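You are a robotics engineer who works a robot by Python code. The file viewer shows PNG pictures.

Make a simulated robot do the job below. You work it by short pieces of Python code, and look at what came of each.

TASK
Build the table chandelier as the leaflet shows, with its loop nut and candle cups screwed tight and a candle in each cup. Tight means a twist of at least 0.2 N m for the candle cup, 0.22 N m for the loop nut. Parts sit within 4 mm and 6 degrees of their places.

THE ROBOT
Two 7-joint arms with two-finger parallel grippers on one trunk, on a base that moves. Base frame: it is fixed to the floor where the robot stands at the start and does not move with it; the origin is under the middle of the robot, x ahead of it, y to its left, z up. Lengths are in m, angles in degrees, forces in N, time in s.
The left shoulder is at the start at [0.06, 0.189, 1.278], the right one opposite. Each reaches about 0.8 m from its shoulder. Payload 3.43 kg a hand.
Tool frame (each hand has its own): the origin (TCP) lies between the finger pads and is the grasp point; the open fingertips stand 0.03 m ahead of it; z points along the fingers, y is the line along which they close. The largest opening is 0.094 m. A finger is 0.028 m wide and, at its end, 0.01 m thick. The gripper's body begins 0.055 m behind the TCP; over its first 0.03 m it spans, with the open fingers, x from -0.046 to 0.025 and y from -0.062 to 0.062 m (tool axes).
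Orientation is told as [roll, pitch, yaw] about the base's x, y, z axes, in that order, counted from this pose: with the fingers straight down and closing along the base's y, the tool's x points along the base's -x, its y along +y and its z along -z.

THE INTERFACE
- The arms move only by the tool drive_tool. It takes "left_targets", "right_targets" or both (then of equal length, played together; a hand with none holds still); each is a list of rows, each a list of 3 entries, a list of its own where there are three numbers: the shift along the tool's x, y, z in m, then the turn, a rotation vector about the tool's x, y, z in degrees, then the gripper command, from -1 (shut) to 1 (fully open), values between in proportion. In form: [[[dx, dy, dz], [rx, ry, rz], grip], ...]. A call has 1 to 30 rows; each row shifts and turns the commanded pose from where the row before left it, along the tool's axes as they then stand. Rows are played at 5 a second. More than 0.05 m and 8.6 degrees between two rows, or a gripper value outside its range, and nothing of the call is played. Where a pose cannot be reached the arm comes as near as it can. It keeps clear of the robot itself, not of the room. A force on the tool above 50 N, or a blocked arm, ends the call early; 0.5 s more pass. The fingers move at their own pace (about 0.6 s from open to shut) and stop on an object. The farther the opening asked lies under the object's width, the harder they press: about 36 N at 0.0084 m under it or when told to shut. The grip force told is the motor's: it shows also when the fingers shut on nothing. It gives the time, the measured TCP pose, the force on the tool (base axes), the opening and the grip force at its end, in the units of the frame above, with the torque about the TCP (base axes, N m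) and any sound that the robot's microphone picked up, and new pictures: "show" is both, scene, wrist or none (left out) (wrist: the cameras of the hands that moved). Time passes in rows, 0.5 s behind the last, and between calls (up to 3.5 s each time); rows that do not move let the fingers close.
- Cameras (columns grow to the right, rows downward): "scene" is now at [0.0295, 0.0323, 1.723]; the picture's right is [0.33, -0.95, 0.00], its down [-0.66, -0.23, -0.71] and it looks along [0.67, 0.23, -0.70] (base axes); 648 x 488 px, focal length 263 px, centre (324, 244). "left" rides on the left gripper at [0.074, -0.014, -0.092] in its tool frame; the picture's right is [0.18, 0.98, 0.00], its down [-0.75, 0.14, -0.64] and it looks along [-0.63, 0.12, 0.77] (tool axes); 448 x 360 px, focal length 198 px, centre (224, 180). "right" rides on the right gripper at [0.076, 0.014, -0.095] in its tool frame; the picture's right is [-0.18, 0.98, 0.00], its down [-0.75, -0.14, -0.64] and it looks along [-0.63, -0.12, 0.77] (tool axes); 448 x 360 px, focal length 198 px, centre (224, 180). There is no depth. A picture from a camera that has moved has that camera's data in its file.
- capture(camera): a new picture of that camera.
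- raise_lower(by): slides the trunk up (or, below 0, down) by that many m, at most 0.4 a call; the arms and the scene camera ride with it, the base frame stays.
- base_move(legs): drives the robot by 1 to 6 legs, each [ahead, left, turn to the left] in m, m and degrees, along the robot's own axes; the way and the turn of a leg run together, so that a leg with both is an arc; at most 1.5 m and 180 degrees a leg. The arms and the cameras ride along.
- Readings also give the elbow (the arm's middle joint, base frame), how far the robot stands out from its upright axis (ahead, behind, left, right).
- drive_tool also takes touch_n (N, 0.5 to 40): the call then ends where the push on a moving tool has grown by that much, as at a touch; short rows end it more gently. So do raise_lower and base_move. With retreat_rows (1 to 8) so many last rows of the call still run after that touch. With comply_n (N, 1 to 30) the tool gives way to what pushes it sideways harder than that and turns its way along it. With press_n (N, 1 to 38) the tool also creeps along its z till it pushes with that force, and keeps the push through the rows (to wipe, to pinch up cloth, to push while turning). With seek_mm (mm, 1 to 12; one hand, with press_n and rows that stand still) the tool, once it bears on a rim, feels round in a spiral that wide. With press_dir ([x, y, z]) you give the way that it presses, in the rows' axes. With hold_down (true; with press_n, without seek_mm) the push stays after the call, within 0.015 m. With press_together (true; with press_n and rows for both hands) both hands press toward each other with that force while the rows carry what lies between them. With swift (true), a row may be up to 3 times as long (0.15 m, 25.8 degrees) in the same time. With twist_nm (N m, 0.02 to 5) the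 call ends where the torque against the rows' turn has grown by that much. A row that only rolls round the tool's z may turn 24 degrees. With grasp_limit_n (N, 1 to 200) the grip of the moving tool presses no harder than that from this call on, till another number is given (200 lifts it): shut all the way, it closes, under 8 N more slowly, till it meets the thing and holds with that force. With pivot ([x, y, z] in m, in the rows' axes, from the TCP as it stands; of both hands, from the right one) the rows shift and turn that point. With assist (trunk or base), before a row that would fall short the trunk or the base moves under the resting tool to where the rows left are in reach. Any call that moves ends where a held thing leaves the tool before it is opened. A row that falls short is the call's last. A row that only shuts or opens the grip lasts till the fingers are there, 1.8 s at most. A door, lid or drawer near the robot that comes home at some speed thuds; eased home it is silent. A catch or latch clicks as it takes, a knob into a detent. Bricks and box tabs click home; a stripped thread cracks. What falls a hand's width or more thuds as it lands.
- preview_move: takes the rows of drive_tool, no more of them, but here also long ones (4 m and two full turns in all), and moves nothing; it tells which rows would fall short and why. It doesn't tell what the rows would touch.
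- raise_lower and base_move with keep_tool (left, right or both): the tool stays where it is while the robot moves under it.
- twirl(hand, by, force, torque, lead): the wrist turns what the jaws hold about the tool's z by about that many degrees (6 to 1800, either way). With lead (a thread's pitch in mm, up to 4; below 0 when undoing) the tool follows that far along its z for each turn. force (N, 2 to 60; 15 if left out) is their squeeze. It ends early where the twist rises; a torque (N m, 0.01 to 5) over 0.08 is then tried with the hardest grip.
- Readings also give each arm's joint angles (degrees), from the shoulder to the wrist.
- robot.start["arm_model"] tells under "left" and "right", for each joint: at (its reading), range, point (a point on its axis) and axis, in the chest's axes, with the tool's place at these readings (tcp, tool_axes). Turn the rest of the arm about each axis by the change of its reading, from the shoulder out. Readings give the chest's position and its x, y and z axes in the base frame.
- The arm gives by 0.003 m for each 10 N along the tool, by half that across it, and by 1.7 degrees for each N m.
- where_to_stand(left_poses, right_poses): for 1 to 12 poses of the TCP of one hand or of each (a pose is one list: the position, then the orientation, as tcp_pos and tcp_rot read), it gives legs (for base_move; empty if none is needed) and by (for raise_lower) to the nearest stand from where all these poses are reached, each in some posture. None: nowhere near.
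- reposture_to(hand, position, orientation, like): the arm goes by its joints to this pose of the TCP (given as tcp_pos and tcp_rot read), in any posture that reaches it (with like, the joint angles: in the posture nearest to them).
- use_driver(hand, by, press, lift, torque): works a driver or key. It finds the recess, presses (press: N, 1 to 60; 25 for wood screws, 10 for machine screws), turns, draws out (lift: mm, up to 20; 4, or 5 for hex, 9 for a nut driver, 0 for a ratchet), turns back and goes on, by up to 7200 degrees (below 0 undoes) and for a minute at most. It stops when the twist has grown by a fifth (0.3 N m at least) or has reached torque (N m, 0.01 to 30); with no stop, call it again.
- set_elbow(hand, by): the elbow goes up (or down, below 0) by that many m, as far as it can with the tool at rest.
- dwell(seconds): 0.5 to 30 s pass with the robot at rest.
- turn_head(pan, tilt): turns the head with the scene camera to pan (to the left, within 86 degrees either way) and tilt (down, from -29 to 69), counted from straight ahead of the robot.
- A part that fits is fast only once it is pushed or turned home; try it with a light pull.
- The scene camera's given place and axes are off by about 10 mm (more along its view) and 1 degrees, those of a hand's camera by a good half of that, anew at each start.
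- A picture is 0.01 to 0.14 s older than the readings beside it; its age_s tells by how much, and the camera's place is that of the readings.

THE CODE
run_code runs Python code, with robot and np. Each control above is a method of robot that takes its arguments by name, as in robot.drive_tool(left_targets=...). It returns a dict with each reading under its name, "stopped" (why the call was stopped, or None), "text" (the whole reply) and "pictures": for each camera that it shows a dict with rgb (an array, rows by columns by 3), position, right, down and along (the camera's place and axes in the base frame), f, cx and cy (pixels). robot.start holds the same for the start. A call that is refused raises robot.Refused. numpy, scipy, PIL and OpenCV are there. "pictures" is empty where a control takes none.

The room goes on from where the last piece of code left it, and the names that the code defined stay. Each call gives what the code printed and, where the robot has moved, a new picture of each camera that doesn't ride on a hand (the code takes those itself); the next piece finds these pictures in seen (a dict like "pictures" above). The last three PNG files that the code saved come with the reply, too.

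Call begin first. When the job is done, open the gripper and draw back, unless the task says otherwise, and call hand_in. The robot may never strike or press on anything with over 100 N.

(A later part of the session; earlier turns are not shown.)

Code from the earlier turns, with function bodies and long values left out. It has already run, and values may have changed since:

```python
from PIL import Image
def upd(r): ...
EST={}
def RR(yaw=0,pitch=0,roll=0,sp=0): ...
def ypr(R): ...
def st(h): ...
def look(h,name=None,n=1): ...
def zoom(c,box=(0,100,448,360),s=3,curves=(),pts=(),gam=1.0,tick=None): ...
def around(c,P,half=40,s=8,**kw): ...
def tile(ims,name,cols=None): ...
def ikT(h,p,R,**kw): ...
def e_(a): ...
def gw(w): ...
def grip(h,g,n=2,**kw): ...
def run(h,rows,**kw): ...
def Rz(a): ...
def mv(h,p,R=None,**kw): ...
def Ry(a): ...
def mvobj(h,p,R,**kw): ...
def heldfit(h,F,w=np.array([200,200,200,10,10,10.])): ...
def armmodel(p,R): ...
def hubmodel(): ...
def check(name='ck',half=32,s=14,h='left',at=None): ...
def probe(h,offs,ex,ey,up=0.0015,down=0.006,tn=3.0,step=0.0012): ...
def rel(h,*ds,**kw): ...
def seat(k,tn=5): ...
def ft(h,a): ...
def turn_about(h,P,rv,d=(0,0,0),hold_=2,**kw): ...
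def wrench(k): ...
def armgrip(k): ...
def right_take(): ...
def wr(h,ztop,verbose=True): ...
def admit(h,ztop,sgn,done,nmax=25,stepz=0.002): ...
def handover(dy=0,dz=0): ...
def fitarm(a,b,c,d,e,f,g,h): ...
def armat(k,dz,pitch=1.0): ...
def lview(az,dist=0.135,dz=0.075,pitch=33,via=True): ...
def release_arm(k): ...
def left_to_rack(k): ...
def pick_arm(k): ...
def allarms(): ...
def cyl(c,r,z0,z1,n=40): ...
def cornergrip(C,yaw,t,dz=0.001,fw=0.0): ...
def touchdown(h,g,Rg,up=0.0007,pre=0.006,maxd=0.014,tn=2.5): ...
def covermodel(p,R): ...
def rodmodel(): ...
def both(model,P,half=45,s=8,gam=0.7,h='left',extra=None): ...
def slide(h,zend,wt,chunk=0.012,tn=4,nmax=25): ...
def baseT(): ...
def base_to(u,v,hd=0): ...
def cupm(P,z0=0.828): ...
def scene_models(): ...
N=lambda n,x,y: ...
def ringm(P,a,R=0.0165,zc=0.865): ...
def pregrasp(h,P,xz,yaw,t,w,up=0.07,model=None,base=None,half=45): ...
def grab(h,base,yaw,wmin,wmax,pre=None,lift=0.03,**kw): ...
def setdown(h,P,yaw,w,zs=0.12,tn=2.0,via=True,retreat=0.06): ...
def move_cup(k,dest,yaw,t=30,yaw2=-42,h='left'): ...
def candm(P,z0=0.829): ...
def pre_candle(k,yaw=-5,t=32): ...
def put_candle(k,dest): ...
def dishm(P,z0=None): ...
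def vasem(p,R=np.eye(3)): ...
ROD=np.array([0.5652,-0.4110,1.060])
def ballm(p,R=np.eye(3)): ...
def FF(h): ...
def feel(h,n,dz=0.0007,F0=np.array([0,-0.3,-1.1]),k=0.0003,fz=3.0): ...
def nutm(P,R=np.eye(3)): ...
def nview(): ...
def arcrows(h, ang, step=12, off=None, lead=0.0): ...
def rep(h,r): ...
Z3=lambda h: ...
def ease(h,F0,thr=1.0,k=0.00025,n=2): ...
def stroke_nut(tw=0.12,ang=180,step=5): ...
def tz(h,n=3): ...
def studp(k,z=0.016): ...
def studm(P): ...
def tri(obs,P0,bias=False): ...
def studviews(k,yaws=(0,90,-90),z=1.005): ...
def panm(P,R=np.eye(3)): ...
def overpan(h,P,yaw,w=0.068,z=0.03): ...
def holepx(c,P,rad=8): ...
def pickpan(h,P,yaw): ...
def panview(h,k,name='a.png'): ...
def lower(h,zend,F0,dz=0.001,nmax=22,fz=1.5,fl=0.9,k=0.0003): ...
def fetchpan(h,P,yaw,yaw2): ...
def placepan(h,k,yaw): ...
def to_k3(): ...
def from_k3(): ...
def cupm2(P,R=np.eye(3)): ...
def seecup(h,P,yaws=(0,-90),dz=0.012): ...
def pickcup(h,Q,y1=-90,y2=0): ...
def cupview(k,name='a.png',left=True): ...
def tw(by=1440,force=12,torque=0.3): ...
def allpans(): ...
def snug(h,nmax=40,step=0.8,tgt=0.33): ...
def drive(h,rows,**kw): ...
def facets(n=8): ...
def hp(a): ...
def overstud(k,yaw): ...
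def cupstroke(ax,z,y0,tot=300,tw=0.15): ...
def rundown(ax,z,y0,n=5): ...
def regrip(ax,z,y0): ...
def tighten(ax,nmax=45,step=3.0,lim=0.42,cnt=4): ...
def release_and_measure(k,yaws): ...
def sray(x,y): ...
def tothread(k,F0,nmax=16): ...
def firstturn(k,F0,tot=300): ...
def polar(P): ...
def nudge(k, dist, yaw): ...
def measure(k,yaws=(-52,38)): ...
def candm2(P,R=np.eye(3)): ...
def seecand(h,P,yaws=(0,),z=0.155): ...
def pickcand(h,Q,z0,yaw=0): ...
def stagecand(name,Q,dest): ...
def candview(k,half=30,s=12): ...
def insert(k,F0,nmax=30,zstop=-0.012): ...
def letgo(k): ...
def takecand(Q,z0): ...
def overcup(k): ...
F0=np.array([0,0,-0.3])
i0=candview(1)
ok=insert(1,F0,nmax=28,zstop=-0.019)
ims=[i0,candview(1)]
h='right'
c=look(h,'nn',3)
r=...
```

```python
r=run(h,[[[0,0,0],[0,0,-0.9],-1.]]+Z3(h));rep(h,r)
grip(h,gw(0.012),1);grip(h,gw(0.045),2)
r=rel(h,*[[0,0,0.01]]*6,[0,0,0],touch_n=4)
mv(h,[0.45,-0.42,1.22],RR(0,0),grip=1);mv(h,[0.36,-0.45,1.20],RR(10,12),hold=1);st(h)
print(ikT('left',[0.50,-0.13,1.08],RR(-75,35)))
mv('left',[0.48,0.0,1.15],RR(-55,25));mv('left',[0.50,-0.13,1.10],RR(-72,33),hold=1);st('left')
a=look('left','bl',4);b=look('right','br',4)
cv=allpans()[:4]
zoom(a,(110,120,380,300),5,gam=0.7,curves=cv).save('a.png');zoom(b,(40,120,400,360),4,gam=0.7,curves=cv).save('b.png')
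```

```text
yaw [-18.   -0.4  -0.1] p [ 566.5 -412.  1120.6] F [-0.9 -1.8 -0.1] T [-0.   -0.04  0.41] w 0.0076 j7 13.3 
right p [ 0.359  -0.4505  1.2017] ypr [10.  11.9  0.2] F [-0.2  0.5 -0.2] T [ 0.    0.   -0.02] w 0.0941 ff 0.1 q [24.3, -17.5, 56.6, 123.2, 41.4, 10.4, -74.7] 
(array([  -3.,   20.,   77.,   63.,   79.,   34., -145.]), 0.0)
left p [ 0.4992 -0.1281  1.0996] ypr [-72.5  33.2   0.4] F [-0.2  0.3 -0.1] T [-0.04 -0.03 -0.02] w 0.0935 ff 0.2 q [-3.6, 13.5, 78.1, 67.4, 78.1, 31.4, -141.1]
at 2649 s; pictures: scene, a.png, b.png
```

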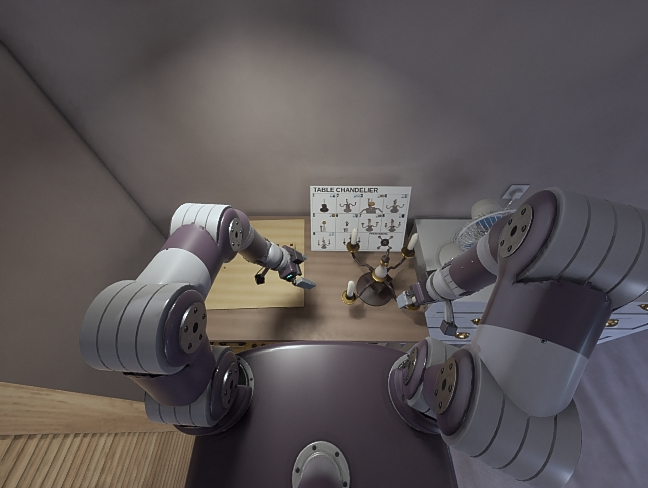

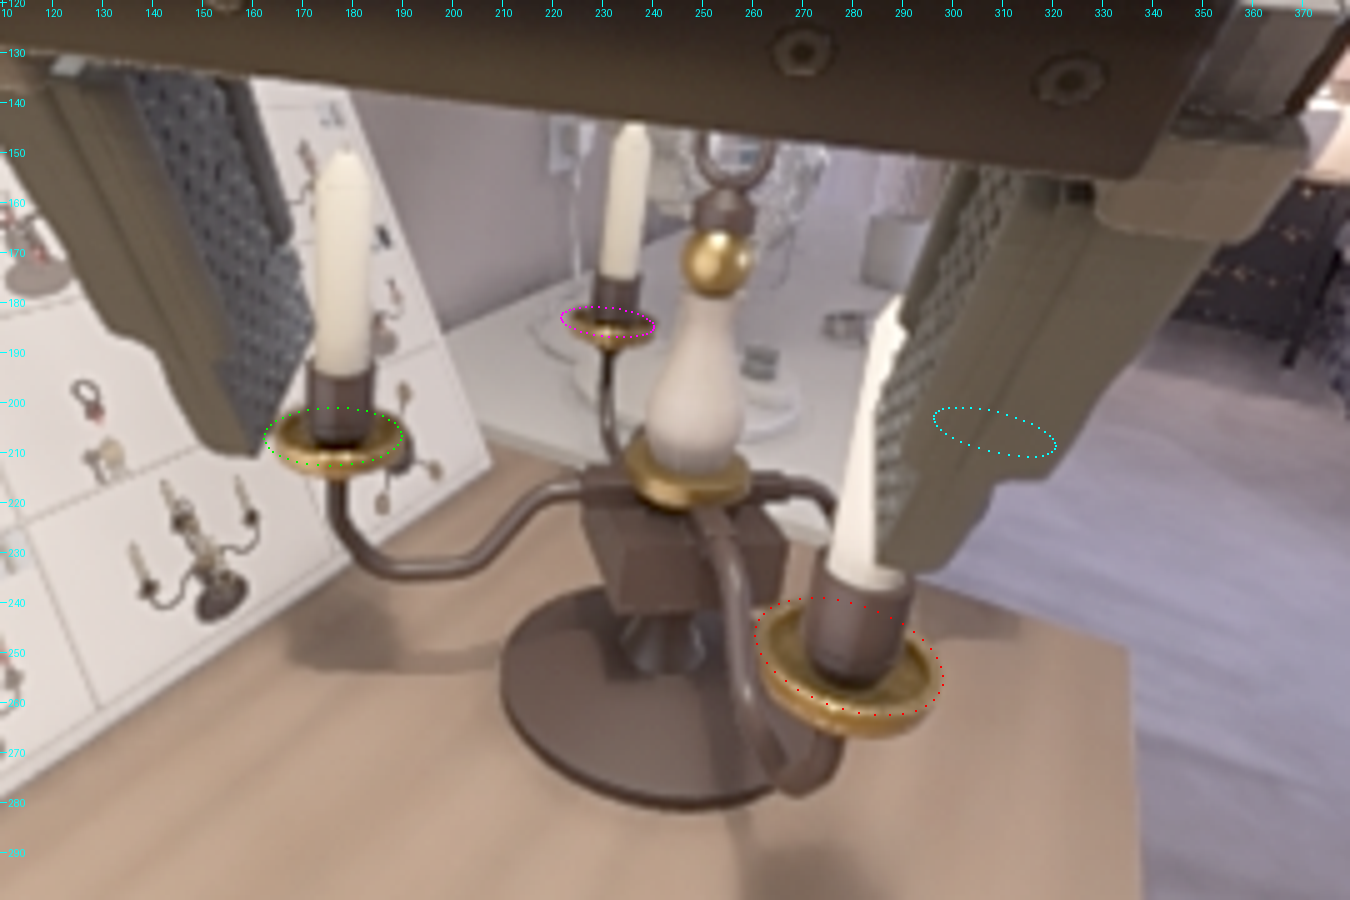

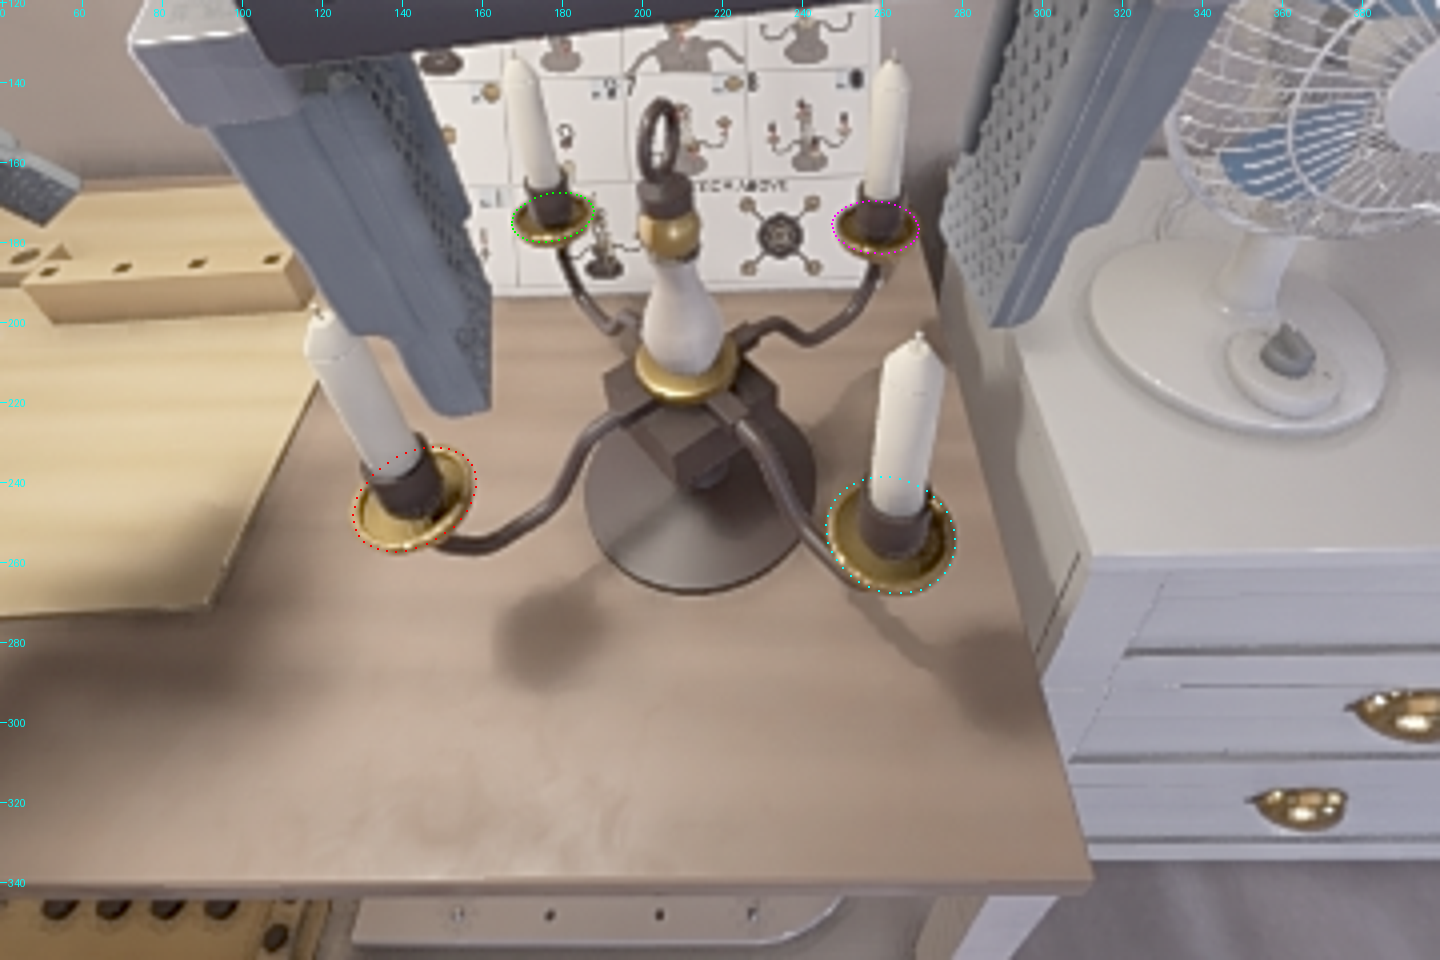

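```python
mv('left',[0.47,0.02,1.18],RR(-50,22));mv('left',[0.42,0.14,1.22],RR(-30,12),grip=1,hold=1)
mv('right',[0.37,-0.42,1.30],RR(5,5),grip=1,hold=1)
base_to(0.0,-0.19)
r=upd(robot.dwell(seconds=3));st('left');st('right');print(r['text'].split('head pan')[1])
p=robot.capture(camera='scene')['pictures']['scene']
Image.fromarray(p['rgb']).crop((170,150,500,350)).resize((1320,800),Image.BICUBIC).save('a.png')
b=look('right','br',3);zoom(b,(90,130,370,340),4,gam=0.7,curves=allpans()[:4]).save('b.png')
```

```text
base [ 0.0008 -0.1929  0.1   ] None [0.381, 0.239, 0.403, 0.293]
left p [0.3354 0.139  1.2224] ypr [-29.5  12.2   0.2] F [-0.3  0.5  0.1] T [0.01 0.   0.03] w 0.0935 ff 0.0 q [33.8, 2.4, 41.8, 109.8, 28.4, 23.1, -89.4] 
right p [ 0.2857 -0.4207  1.2989] ypr [ 5.4  5.4 -0.1] F [0.5 0.1 0.4] T [-0.01 -0.02  0.  ] w 0.0941 ff 0.0 q [11.5, -4.1, 10.8, 141.6, 3.3, 26.7, -19.5] 
, tilt: [0.1, 55.1]
at 2658 s; pictures: scene, a.png, b.png
```

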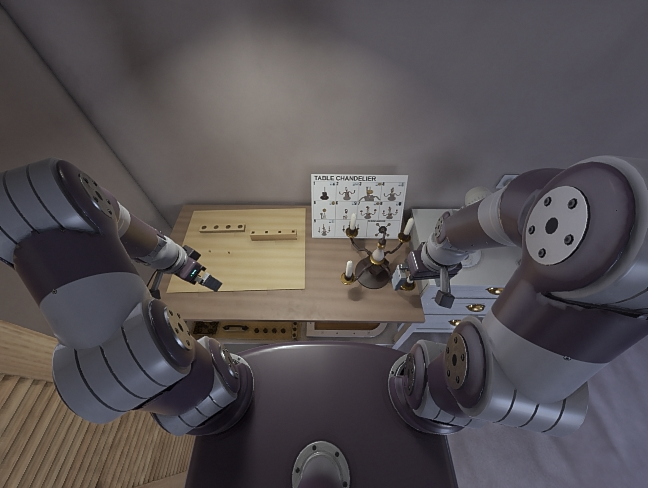

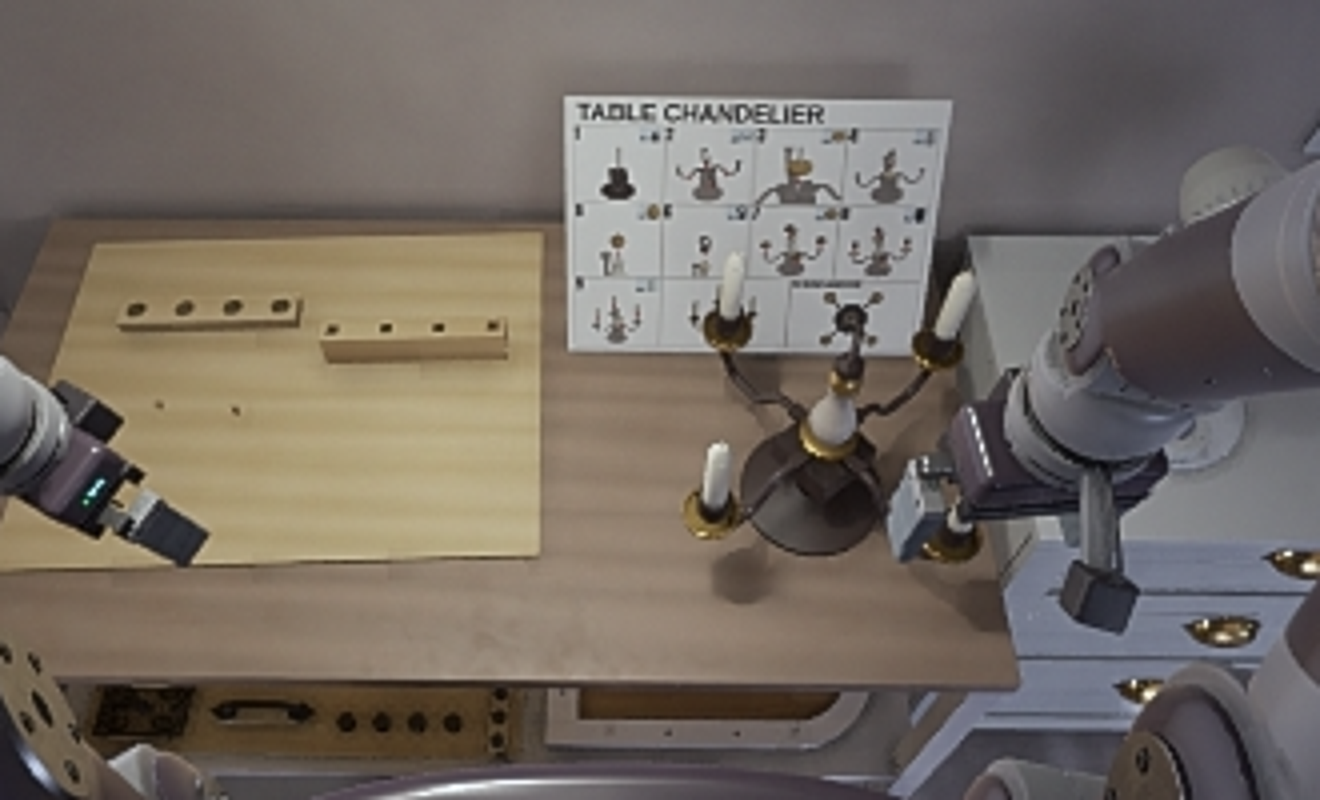

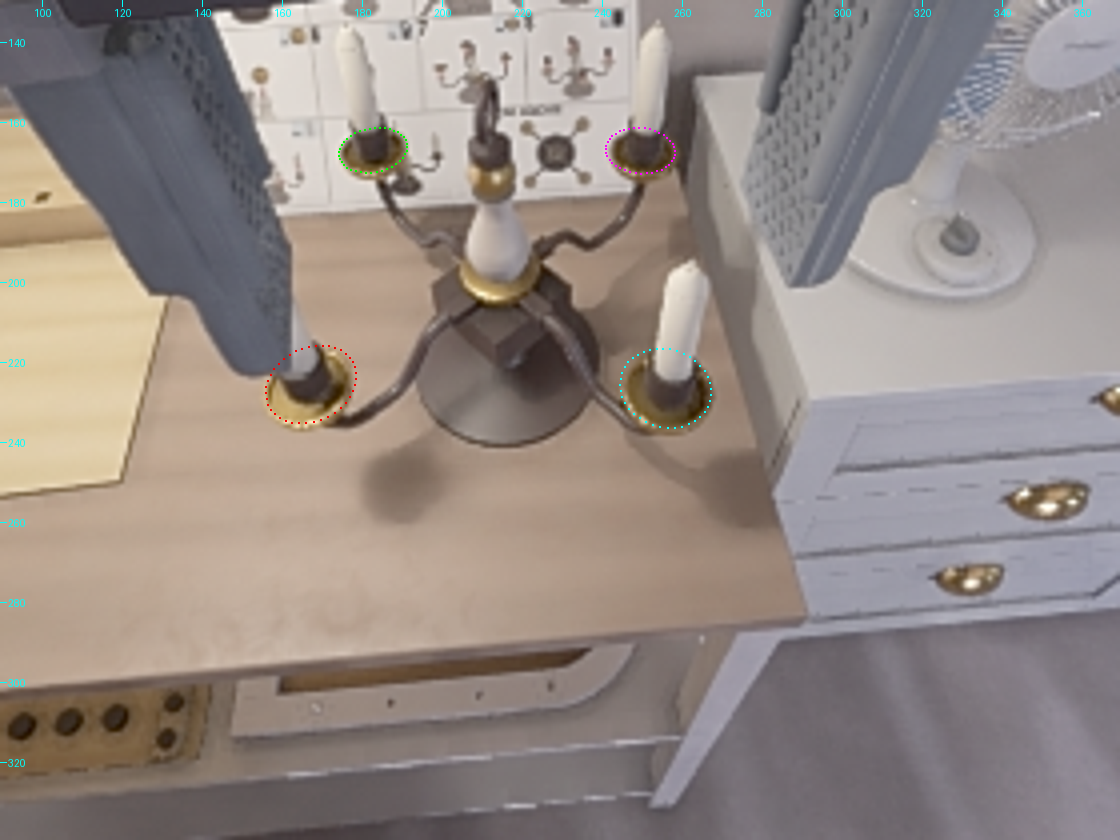

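Request:
hand_in()

```text
Handed in.
```

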